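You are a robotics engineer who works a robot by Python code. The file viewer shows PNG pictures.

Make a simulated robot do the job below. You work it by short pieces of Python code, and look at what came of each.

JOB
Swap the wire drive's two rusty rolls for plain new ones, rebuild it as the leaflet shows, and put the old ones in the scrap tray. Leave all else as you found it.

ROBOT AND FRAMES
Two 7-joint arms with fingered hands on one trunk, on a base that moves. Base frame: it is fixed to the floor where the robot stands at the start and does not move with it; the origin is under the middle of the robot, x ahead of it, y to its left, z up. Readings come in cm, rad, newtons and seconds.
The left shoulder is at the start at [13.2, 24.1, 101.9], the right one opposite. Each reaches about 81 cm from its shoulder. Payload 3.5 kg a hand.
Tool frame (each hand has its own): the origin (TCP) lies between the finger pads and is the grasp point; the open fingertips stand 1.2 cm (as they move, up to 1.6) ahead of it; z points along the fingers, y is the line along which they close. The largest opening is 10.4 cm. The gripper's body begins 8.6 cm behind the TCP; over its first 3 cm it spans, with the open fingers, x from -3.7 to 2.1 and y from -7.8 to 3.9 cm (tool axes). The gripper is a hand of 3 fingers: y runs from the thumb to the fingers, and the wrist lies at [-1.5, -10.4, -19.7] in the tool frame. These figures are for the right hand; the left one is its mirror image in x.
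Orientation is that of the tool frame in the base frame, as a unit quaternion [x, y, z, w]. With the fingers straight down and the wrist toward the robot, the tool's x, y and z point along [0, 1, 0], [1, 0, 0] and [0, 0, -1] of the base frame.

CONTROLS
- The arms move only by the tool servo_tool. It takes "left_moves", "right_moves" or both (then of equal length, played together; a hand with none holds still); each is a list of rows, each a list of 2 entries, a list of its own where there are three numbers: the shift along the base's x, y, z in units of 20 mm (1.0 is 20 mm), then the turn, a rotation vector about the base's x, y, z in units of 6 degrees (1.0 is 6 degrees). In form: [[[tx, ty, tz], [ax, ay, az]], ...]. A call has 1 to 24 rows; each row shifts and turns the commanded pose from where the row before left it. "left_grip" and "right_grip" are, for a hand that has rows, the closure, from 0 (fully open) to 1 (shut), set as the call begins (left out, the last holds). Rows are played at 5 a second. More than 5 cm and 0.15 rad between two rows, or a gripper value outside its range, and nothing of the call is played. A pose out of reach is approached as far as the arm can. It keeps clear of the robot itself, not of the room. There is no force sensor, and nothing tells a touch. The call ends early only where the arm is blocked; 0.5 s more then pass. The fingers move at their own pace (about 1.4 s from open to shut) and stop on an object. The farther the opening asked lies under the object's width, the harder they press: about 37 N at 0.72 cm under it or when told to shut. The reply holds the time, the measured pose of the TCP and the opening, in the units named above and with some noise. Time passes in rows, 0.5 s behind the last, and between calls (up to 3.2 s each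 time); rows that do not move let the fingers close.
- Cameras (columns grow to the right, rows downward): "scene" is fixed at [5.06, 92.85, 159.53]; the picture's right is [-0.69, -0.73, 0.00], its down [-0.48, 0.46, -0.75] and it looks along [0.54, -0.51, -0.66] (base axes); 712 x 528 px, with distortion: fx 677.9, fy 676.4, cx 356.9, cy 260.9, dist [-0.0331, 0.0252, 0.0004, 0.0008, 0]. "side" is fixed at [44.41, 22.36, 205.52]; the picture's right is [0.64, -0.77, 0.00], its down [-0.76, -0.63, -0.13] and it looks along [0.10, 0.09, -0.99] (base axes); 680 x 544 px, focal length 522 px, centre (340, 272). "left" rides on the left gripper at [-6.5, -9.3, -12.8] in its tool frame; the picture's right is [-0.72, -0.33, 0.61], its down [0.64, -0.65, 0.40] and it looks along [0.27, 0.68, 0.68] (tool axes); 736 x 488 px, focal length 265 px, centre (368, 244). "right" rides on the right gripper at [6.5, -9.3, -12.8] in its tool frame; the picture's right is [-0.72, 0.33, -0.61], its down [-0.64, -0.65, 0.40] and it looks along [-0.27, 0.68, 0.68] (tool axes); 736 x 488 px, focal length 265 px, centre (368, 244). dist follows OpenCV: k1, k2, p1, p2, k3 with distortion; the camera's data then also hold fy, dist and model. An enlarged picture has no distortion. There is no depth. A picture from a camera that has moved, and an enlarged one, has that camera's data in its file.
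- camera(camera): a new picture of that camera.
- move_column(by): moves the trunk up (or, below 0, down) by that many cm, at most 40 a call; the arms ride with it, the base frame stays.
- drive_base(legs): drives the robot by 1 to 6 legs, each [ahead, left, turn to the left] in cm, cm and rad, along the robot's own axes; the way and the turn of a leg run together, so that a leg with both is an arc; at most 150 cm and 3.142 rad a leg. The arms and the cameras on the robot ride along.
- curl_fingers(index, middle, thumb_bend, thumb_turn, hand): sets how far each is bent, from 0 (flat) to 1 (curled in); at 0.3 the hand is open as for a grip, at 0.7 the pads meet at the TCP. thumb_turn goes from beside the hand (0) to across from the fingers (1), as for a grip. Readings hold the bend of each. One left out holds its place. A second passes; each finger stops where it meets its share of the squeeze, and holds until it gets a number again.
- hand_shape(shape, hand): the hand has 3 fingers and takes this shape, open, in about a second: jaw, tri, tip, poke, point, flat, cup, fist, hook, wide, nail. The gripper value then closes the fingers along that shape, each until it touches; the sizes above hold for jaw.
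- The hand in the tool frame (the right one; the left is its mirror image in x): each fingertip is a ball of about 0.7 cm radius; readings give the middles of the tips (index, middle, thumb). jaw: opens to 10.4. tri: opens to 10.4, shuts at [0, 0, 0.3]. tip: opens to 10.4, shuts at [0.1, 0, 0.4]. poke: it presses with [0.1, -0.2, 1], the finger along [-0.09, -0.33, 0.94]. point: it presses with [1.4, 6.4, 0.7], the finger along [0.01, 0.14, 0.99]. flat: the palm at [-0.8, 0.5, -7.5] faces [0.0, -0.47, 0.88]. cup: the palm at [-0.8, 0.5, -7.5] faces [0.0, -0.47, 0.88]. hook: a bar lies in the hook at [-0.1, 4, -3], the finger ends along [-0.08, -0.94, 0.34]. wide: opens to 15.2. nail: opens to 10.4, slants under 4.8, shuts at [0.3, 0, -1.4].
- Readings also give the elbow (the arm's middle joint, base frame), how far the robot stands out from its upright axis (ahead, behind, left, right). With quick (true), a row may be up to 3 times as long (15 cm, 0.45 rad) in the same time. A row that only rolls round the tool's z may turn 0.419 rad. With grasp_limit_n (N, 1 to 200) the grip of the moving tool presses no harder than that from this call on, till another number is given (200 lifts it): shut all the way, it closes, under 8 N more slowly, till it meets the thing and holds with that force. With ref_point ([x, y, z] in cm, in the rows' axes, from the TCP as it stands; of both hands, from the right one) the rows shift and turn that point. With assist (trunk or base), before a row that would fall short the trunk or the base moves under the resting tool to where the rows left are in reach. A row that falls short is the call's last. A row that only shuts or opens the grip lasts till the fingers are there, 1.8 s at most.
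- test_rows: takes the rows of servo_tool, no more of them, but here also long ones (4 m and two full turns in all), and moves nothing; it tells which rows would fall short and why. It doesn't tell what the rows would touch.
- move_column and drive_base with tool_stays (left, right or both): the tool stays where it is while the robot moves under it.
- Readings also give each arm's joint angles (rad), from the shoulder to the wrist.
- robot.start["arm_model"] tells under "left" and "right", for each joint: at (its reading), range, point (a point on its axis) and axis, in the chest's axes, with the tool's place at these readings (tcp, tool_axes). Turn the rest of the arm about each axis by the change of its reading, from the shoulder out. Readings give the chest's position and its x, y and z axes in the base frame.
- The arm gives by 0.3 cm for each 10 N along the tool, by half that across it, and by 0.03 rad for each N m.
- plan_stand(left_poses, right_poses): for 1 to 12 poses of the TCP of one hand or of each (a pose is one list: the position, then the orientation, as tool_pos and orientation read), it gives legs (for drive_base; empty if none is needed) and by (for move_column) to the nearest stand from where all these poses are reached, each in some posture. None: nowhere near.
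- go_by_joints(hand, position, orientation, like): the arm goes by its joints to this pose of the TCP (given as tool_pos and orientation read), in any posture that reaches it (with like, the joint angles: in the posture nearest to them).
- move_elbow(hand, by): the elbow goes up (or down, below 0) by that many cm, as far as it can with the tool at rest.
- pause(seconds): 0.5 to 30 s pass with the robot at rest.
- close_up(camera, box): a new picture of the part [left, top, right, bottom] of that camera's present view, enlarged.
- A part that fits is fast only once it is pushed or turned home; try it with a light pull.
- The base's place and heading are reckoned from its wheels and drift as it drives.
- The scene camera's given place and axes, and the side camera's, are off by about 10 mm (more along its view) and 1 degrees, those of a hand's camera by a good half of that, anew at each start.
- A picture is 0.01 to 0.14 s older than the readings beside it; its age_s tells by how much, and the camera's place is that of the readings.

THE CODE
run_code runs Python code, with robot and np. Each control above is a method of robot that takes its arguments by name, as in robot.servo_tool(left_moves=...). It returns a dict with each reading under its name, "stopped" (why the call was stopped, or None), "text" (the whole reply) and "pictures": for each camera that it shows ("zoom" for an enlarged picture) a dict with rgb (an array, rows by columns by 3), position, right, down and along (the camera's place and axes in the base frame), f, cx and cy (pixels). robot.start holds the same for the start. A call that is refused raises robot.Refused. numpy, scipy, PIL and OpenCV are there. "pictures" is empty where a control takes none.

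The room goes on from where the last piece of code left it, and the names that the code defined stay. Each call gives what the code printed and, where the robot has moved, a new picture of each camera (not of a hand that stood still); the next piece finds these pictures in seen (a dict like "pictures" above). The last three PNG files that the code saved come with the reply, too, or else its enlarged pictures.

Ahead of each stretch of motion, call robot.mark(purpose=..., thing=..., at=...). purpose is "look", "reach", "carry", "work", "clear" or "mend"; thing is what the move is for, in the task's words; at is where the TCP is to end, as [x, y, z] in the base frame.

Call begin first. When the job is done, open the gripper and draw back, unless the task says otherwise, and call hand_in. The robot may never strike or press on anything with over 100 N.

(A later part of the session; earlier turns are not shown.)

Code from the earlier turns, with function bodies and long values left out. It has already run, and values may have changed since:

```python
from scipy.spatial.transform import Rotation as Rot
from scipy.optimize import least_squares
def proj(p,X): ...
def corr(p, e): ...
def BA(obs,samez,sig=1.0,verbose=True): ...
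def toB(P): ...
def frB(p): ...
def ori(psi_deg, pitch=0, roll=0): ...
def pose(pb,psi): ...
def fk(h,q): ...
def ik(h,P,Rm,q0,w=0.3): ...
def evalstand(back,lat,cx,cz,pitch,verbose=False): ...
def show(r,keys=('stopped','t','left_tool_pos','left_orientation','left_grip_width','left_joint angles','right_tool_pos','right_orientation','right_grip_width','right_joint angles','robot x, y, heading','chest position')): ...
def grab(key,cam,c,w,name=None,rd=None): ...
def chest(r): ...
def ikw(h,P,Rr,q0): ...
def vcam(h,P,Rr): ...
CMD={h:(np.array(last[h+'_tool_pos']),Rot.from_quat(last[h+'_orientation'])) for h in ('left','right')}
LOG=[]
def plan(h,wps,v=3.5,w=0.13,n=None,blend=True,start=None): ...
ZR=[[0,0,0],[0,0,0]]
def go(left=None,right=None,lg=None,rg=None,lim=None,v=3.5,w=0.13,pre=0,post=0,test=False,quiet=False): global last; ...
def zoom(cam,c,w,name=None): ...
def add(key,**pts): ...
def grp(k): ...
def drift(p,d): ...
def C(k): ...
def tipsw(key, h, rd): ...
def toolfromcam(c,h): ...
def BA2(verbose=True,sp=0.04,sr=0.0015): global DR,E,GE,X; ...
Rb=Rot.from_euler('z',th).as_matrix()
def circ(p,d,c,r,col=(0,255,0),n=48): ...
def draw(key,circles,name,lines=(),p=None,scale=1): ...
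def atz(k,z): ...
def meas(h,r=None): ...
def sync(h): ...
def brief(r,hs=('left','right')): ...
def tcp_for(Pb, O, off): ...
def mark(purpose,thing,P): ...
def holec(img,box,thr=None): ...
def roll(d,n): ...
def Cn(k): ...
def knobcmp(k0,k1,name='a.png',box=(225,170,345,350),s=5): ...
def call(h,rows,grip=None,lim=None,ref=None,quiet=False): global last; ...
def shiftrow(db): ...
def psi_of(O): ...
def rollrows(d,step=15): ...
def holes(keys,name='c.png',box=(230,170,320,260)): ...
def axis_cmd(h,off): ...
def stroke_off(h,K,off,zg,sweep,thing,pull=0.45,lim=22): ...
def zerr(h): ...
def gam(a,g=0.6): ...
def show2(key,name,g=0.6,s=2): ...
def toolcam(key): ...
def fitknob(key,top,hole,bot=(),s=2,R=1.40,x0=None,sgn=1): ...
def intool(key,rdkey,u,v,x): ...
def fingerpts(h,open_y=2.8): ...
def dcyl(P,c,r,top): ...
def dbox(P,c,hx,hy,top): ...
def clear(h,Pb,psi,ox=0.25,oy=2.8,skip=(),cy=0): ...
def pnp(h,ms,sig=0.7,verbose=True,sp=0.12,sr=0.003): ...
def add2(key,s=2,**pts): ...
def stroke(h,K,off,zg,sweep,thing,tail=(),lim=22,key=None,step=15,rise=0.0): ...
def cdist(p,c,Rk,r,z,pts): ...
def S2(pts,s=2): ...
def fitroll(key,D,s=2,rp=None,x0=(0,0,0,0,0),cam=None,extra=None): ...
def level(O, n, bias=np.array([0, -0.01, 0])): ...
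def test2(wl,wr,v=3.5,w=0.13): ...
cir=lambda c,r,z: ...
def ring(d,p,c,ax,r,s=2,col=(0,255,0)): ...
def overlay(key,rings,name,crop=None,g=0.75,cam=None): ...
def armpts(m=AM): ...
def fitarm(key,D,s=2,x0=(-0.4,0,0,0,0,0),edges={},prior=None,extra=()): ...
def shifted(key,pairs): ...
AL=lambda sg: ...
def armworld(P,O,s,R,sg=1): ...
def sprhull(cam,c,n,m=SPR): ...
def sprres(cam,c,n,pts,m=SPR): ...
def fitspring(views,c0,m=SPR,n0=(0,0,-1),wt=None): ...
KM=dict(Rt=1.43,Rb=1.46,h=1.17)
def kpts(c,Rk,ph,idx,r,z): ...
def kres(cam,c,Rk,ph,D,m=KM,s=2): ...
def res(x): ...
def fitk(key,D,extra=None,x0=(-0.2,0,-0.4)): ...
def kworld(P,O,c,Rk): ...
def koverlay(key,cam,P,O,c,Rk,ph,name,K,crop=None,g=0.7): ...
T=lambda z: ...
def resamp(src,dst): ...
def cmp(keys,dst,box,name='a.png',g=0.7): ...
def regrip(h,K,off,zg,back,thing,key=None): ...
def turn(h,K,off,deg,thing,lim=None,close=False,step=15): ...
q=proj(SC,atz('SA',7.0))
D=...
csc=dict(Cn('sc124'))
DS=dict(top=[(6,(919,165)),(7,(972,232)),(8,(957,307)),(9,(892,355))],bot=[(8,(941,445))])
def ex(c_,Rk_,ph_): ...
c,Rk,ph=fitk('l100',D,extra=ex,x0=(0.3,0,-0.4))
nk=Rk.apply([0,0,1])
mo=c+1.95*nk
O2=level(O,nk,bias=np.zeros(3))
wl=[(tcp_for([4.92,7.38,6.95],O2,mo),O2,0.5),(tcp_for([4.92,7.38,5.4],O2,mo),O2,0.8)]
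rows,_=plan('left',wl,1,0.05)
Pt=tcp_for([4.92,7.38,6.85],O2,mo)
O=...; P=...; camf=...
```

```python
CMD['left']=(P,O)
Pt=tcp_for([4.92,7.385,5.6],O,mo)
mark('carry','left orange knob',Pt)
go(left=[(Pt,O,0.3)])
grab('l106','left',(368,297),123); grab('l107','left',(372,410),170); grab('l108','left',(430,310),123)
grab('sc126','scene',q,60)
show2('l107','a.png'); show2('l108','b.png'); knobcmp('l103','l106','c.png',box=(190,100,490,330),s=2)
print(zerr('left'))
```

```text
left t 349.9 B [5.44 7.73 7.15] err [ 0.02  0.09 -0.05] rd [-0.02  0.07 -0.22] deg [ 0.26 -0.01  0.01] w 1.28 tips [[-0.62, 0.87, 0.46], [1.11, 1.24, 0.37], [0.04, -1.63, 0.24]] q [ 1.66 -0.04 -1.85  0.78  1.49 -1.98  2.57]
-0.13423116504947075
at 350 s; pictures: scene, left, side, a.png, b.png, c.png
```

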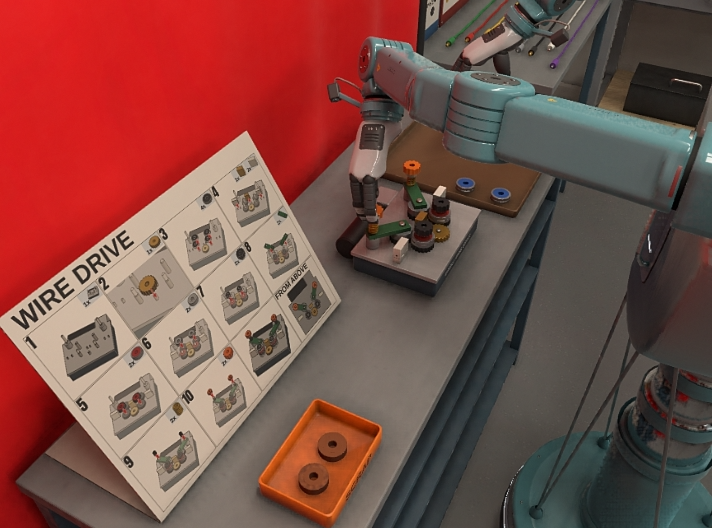

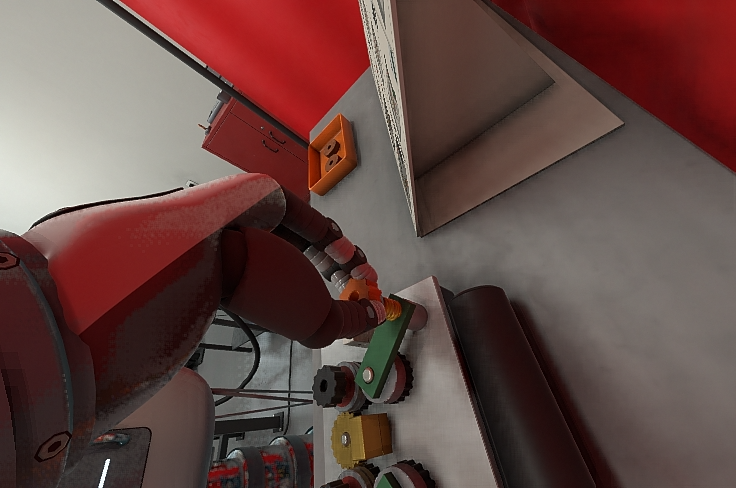

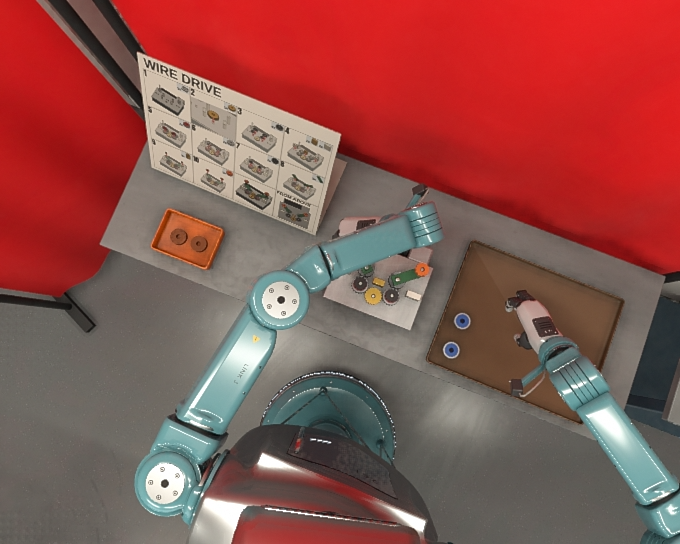

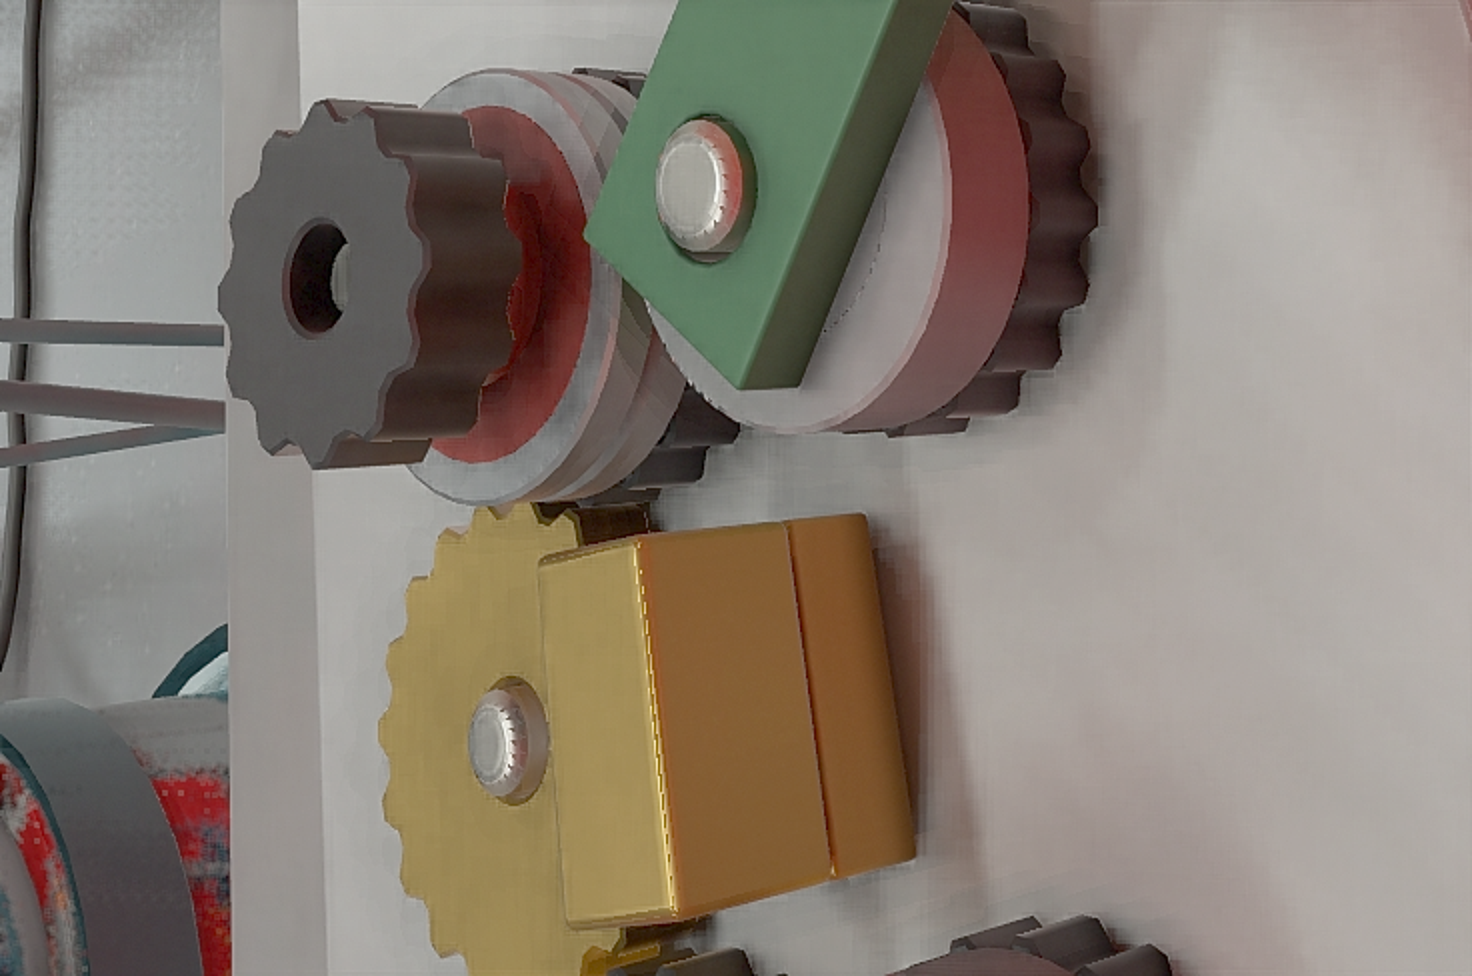

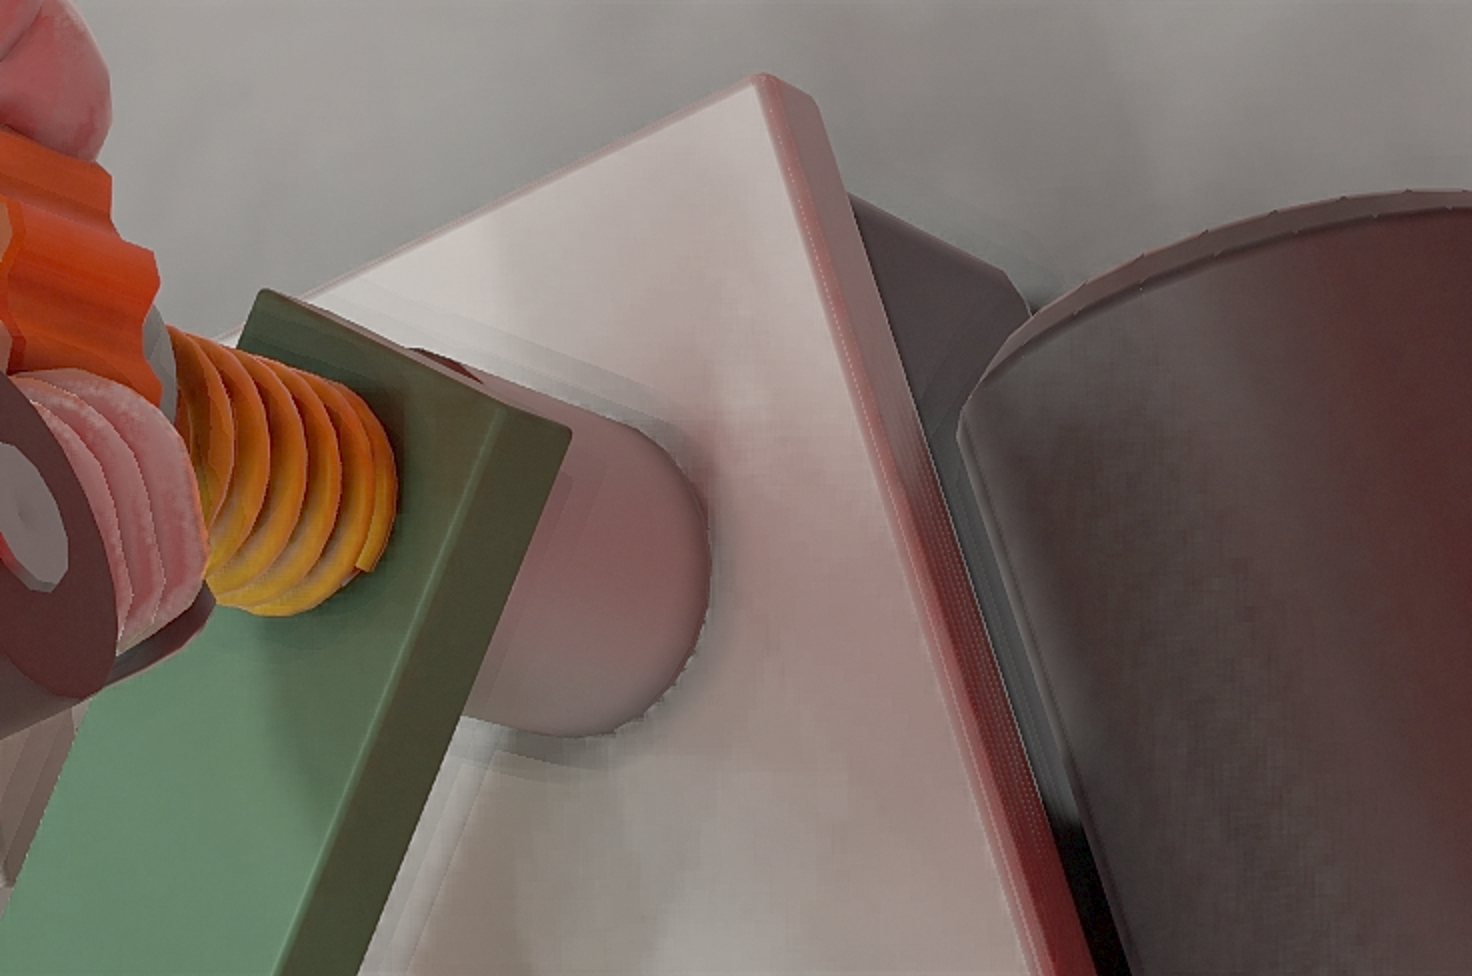

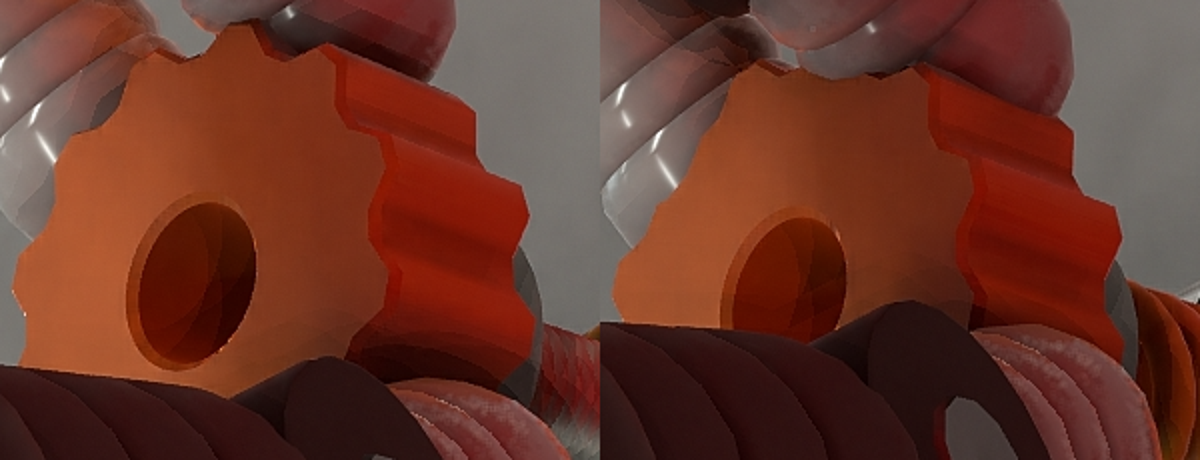

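```python
P,O,camf=pnp('left',[('l107','PA',(689,186),2),('l107','BA',(315,278),2),('l107','G',(489,741),2),('l108','C_bl',(761,76),2)])
t,n=kworld(P,O,c,Rk)
koverlay('l106',camf('l106'),P,O,c,Rk,ph,'a.png','SA')
koverlay('sc126',Cn('sc126'),P,O,c,Rk,ph,'b.png','SA')
for L in LOG[-45:]:
    print(L['t'] if 't' in L else '', L.get('right_grip_width'), L.get('left_grip_width'), np.round(toB(L['right_tool_pos']),2))
```

```text
pnp [5.55 7.69 7.09] shift [ 0.11 -0.04 -0.05] [-0.27 -0.05 -0.03] sd [0.02 0.01 0.02] res [-0.4 -0.9 -1.3 -0.3  1.3  0.4  0.4  0.6] vs cmd [ 0.14  0.05 -0.1 ] [-0.01 -0.06 -0.02]
top [5.05 7.43 7.45] mouth [5.06 7.43 5.5 ] axis [ 0.005  0.    -1.   ]
236.4 1.87 4.16 [ 4.64 -7.    8.2 ]
238.8 1.88 4.16 [ 4.64 -7.05  4.56]
240.4 1.88 4.16 [ 4.59 -6.83  3.01]
241.7 3.59 4.16 [ 4.58 -6.84  3.01]
244.5 3.66 4.16 [  5.25 -23.83   0.51]
245.6 3.66 3.62 [  5.14 -23.82   0.54]
246.9 3.66 1.81 [  5.13 -23.81   0.53]
249.9 3.66 1.8 [  5.12 -23.76   0.53]
252.2 3.66 1.72 [  5.12 -23.76   0.51]
253.6 3.66 1.71 [  5.11 -23.77   0.51]
254.9 3.66 1.71 [  5.22 -23.83  -2.41]
256.2 3.66 3.67 [  5.22 -23.85  -2.41]
259.1 0.93 3.66 [  5.21 -23.84  -2.41]
262.2 0.78 3.66 [ 4.76 -7.19  8.82]
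264.2 0.79 3.66 [ 4.43 -7.2   7.05]
266.2 0.75 0.71 [ 4.58 -7.22  4.86]
269.9 4.32 0.82 [  1.75 -30.79   0.94]
271.7 4.32 0.55 [  1.88 -30.78  -2.52]
273.6 4.32 0.35 [  1.85 -30.78  -2.51]
275.3 2.09 4.42 [  1.86 -30.78  -2.51]
279.1 1.94 4.46 [ 4.53 -7.68  8.88]
280.9 1.72 4.46 [ 4.59 -7.54  7.7 ]
282.1 1.72 4.46 [ 4.42 -7.67  7.17]
285.7 1.48 4.46 [ 5.19 -7.23  7.04]
290.0 3.89 4.46 [ 4.68 -7.39  7.  ]
294.3 1.68 4.46 [ 5.21 -7.32  6.69]
298.7 4.06 4.46 [ 4.73 -7.39  6.81]
303.4 1.96 4.46 [ 5.07 -7.2   6.88]
307.8 4.1 4.46 [ 4.64 -7.52  6.79]
312.3 1.89 4.46 [ 5.07 -7.32  6.64]
316.8 3.96 4.46 [ 4.67 -7.38  6.66]
321.2 1.91 4.46 [ 5.15 -7.41  6.66]
325.3 4.08 4.46 [ 4.6  -7.29  6.7 ]
328.4 1.85 4.46 [ 4.98 -7.12  6.68]
329.7 1.81 4.46 [ 5.09 -7.15  6.77]
331.0 1.9 4.46 [ 5.26 -7.32  6.65]
333.9 4.12 4.46 [ 4.88 -7.03  6.61]
336.3 1.75 4.46 [ 4.79 -6.91  6.69]
337.2 1.74 4.46 [ 4.92 -7.04  6.71]
340.7 4.34 4.46 [  0.83 -27.9   11.03]
341.6 4.34 4.46 [  0.84 -27.79  11.  ]
343.1 4.34 2.15 [  0.83 -27.79  11.  ]
347.4 4.34 1.89 [  0.85 -27.8   10.97]
348.5 4.34 1.89 [  0.84 -27.77  10.98]
349.9 4.34 1.28 [  0.96 -27.77  10.93]
at 350 s; pictures: a.png, b.png
```

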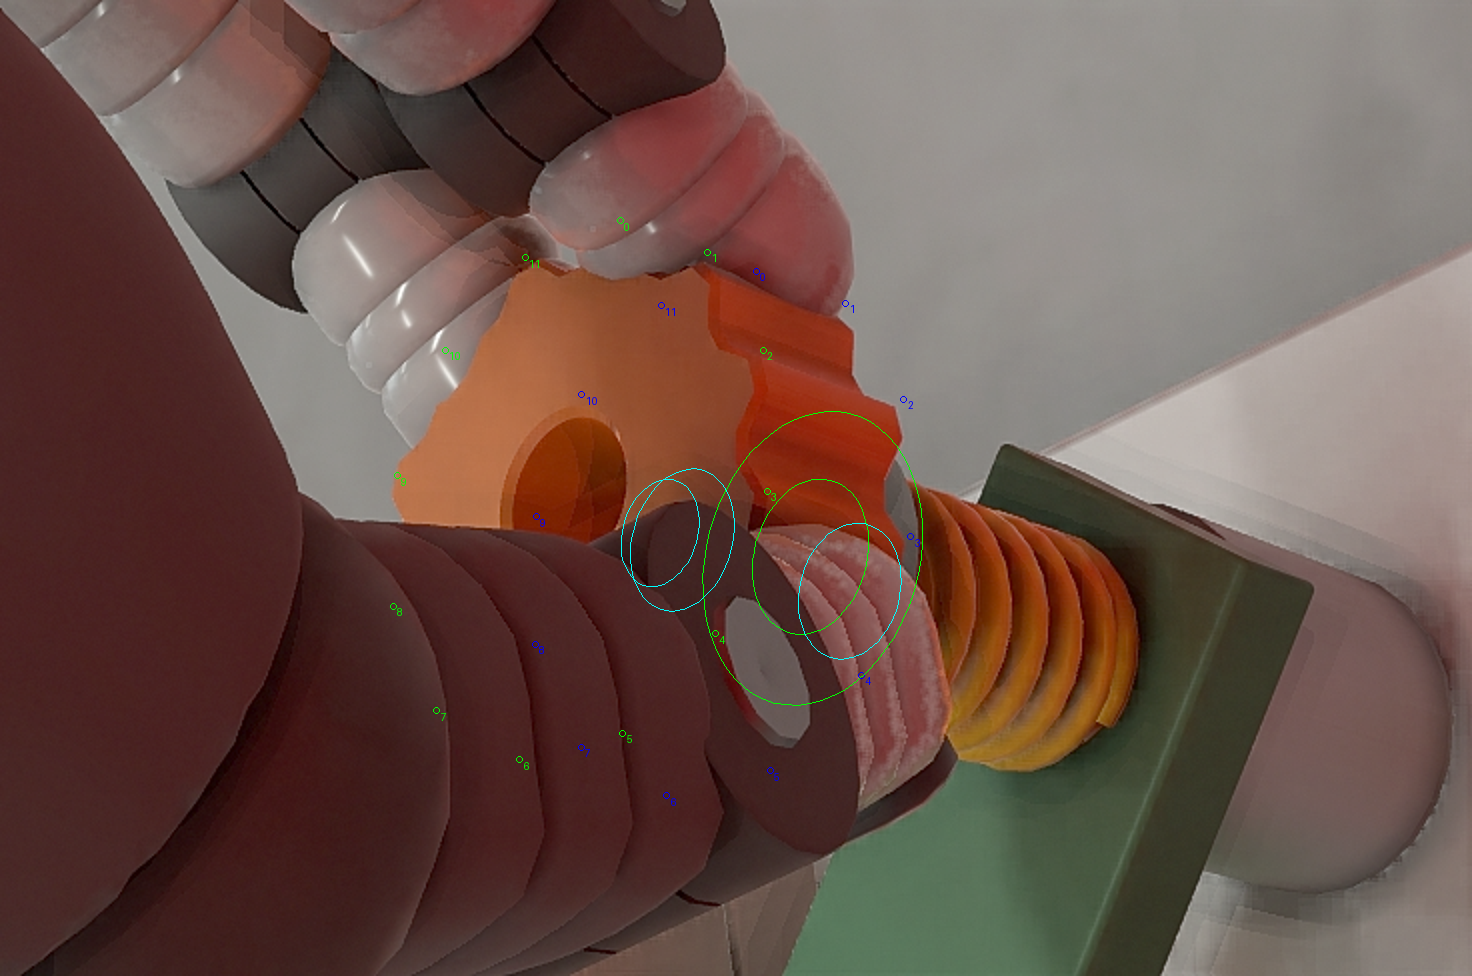

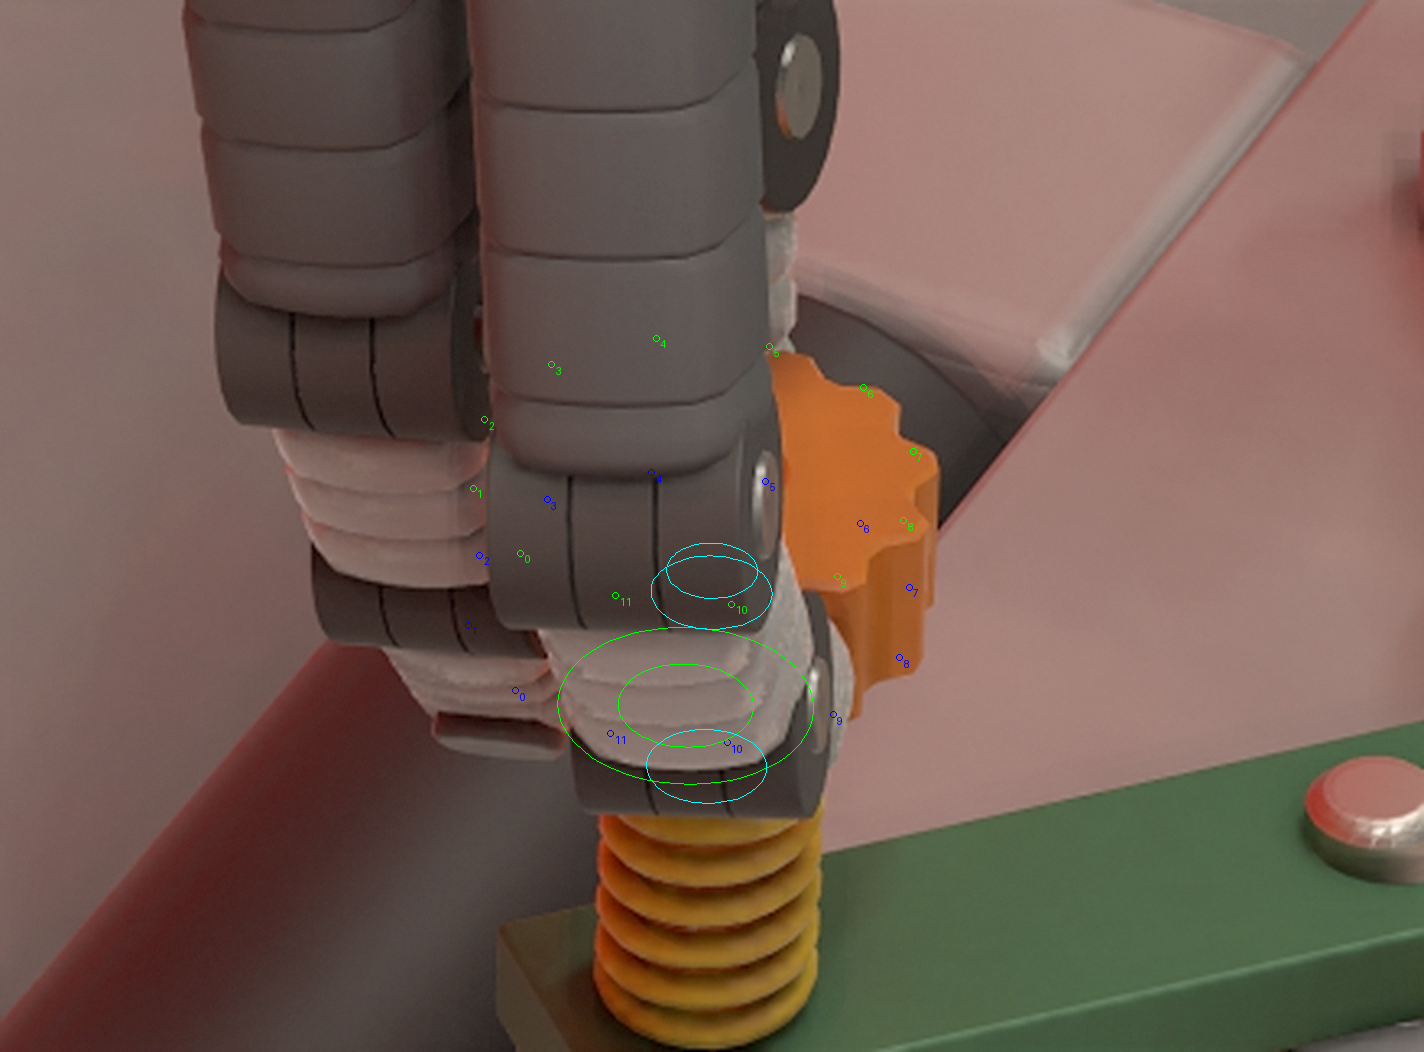

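```python
def fitw(obs):
    # knob upright; obs: list of (cam, D); returns top (bench) and phase
    Rz=Rot.from_matrix(Rb)*Rot.from_euler('x',np.pi)
    def res(x):
        r=[]
        for cam,D_ in obs: r+=kres(cam,frB(x[:3]),Rz,x[3],D_)
        return np.array(r)
    so=min((least_squares(res,[4.92,7.38,7.3,a]) for a in np.linspace(0,6,7)),key=lambda s:s.cost)
    print('top',so.x[:3].round(2),'phase',round(np.degrees(so.x[3])%360,1),'rms',np.sqrt(np.mean(so.fun**2)).round(2)); return so.x
Dl=dict(top=[(1,(701,276)),(2,(750,375)),(9,(395,482))],bot=[(1,(845,322)),(2,(898,422))],hole=(562,494))
Ds=dict(top=[(6,(886,393)),(7,(930,461)),(8,(917,534)),(9,(849,587))],bot=[(8,(912,670))])
xk=fitw([(camf('l106'),Dl),(Cn('sc126'),Ds)])
print('knob in tool',O.inv().apply(frB(xk[:3])-P).round(2), toB(CMD['left'][0]).round(2), psi_of(CMD['left'][1]))
```

```text
top [4.94 7.4  7.41] phase 296.0 rms 1.37
knob in tool [ 0.69 -0.11 -0.26] [5.42 7.64 7.19] 105.19143510130166
at 350 s; pictures: none, as the robot has not moved
```

```python
ref=Rb@np.array([-0.58,-0.28,0])
rows=[shiftrow([0,0,-0.09])]+[[shiftrow([0.08/14,0,-0.08/14])[0],r[1]] for r in rollrows(-210,15)]
print(robot.test_rows(left_moves=rows,ref_point=[float(x) for x in ref])['text'])
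mark('work','left orange knob',frB([4.92,7.38,7.0]))
r=call('left',rows,ref=ref,lim=12)
grab('l109','left',(368,297),123); grab('sc127','scene',q,60)
show2('l109','a.png'); show2('sc127','b.png')
```

```text
every row is in reach
left fingertips at the last pose, as now bent (base frame): [[62.0, 30.6, 95.9], [63.7, 30.3, 96.1], [62.4, 33.1, 96.0]]
left t 353.4 B [4.09 7.45 7.07] err [-0.18  0.04  0.04] rd [-0.25 -0.02  0.  ] deg [-0.66 -0.5  -0.22] w 0.89 tips [[-0.56, 0.64, 0.31], [1.21, 1.31, 0.36], [0.01, -1.41, 0.25]] q [ 1.59  0.6  -1.66  1.28  2.17 -1.11 -1.37]
at 353 s; pictures: scene, left, side, a.png, b.png
```

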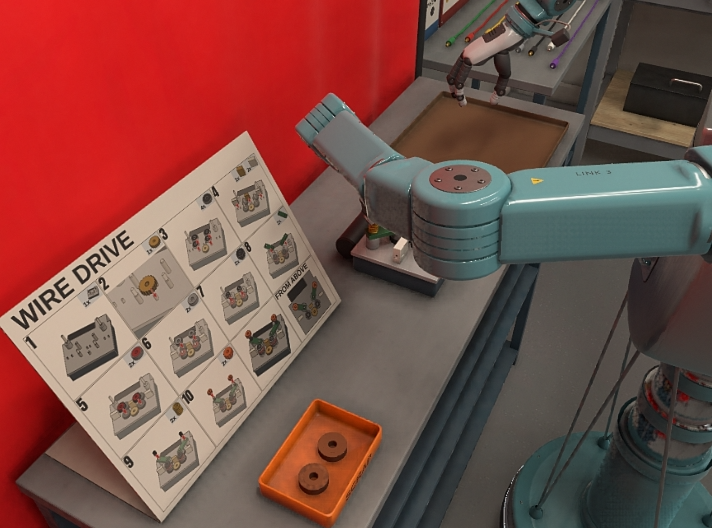

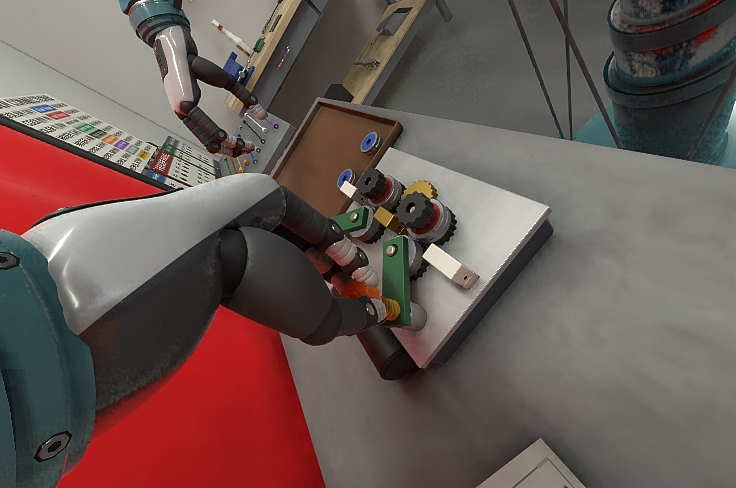

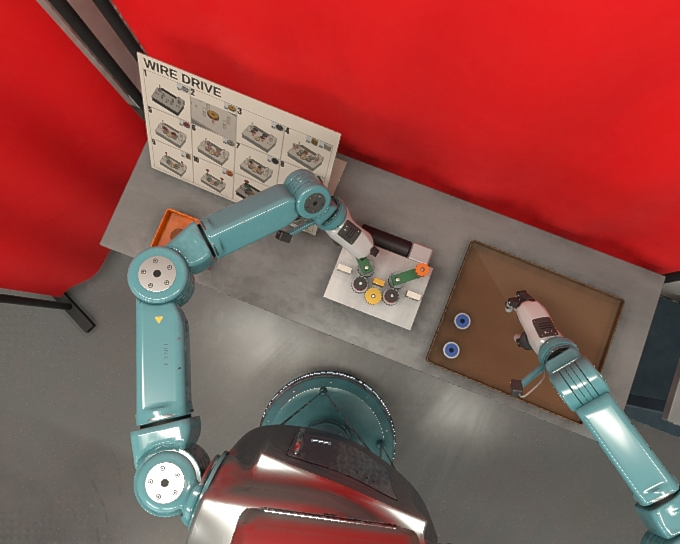

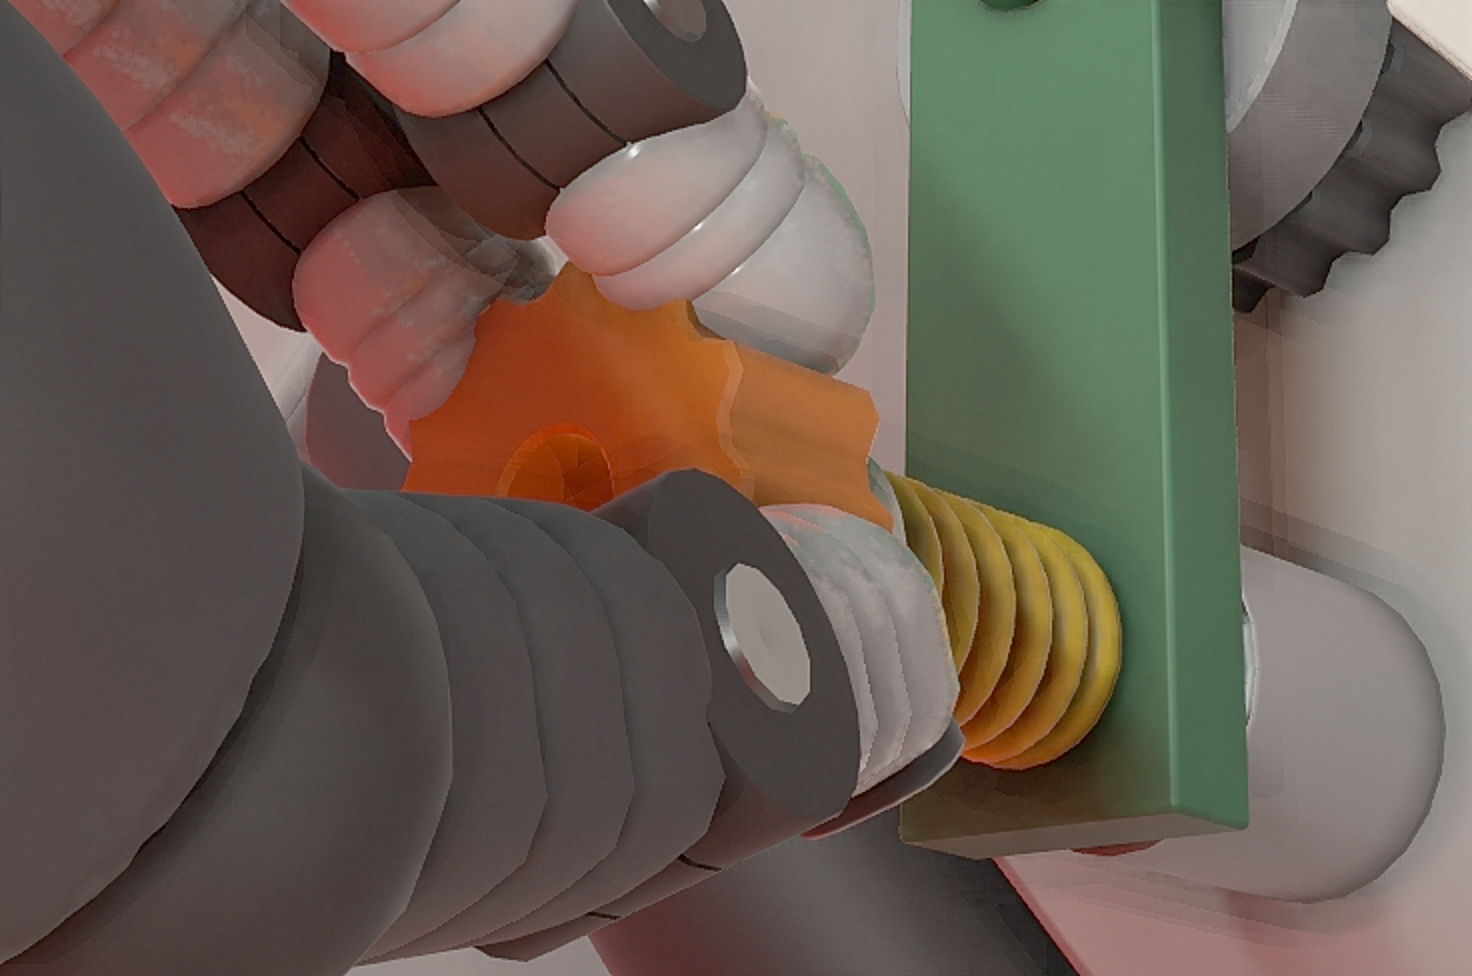

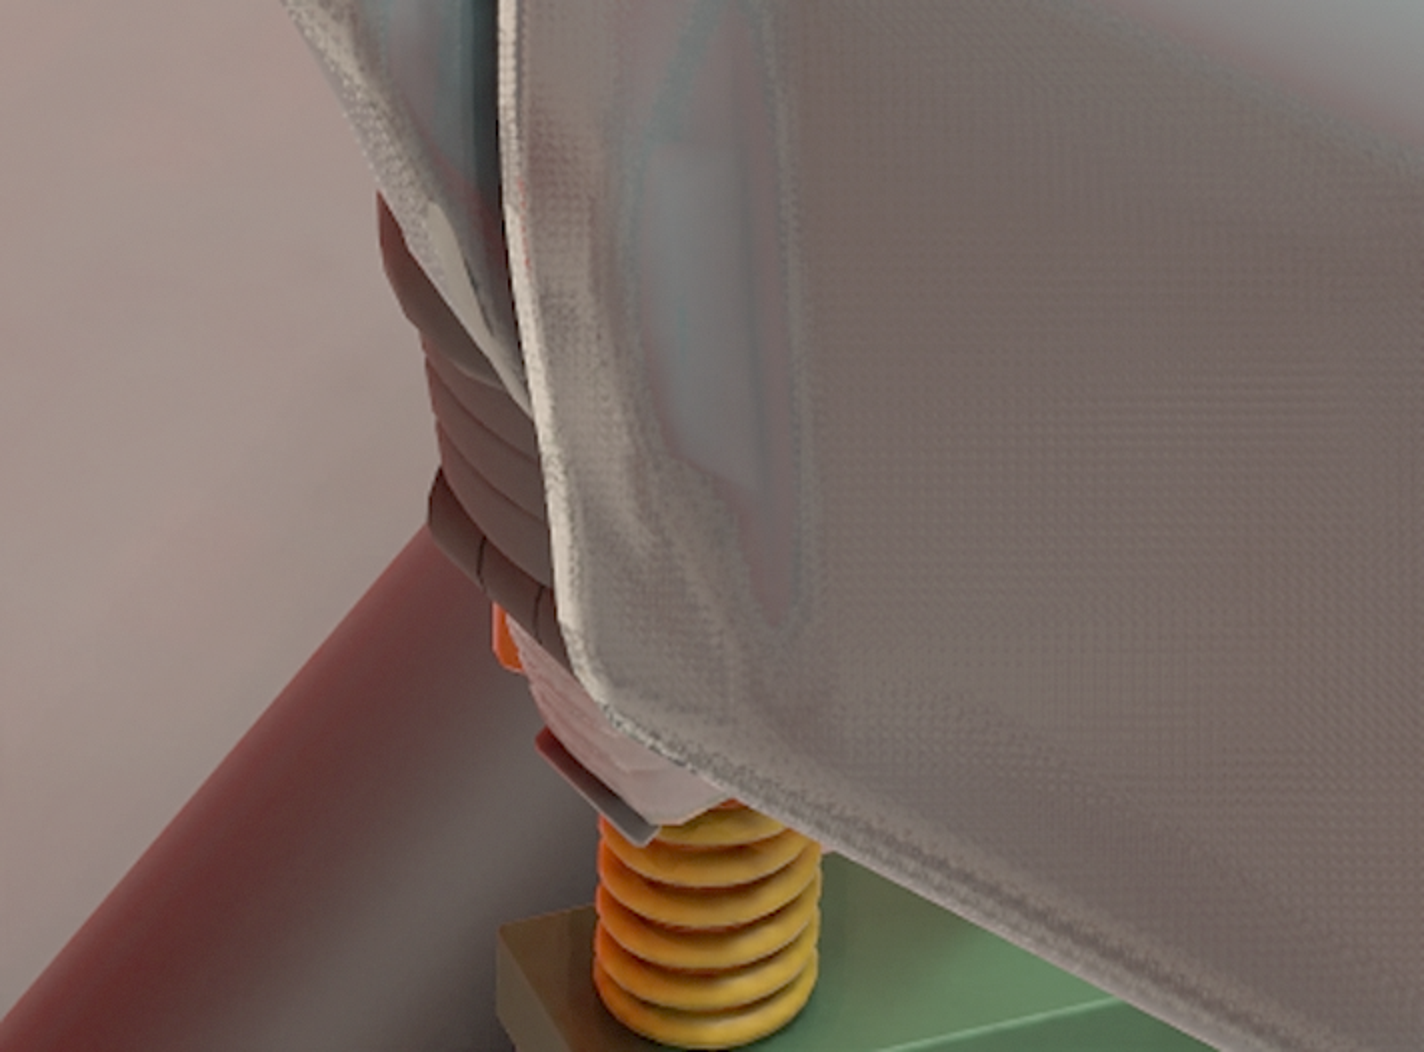

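```python
offL=np.array([0.25,0.03,0]); KL=(4.97,7.37)
Pc,Oc=CMD['left']; psi=psi_of(Oc); On=ori(-105); print(psi)
a=axis_cmd('left',offL); ref=Oc.apply(offL)
rv=np.degrees((On*Oc.inv()).as_rotvec())/6
rows=[ZR,ZR,[shiftrow([KL[0]-a[0],KL[1]-a[1],6.95-a[2]])[0],[float(x) for x in rv]]]+rollrows(210,17.5)
mark('reach','left orange knob',frB([KL[0],KL[1],6.95]))
r=call('left',rows,grip=0.61,ref=ref)
grab('l110','left',(368,297),123); grab('l111','left',(368,410),170); grab('l112','left',(430,310),123); grab('sc128','scene',q,60)
show2('l110','a.png'); show2('sc128','b.png'); show2('l111','c.png')
```

```text
-104.80856489869832
left t 358.1 B [5.2  7.39 6.77] err [-0.02 -0.02 -0.18] rd [-0.19 -0.12 -0.22] deg [-0.15  0.34  0.14] w 4.01 tips [[-0.6, 2.73, 0.4], [1.05, 2.72, 0.43], [-0.02, -2.72, 0.38]] q [ 1.71  0.   -1.93  0.93  1.57 -1.9   2.72]
at 358 s; pictures: scene, left, side, a.png, b.png, c.png
```

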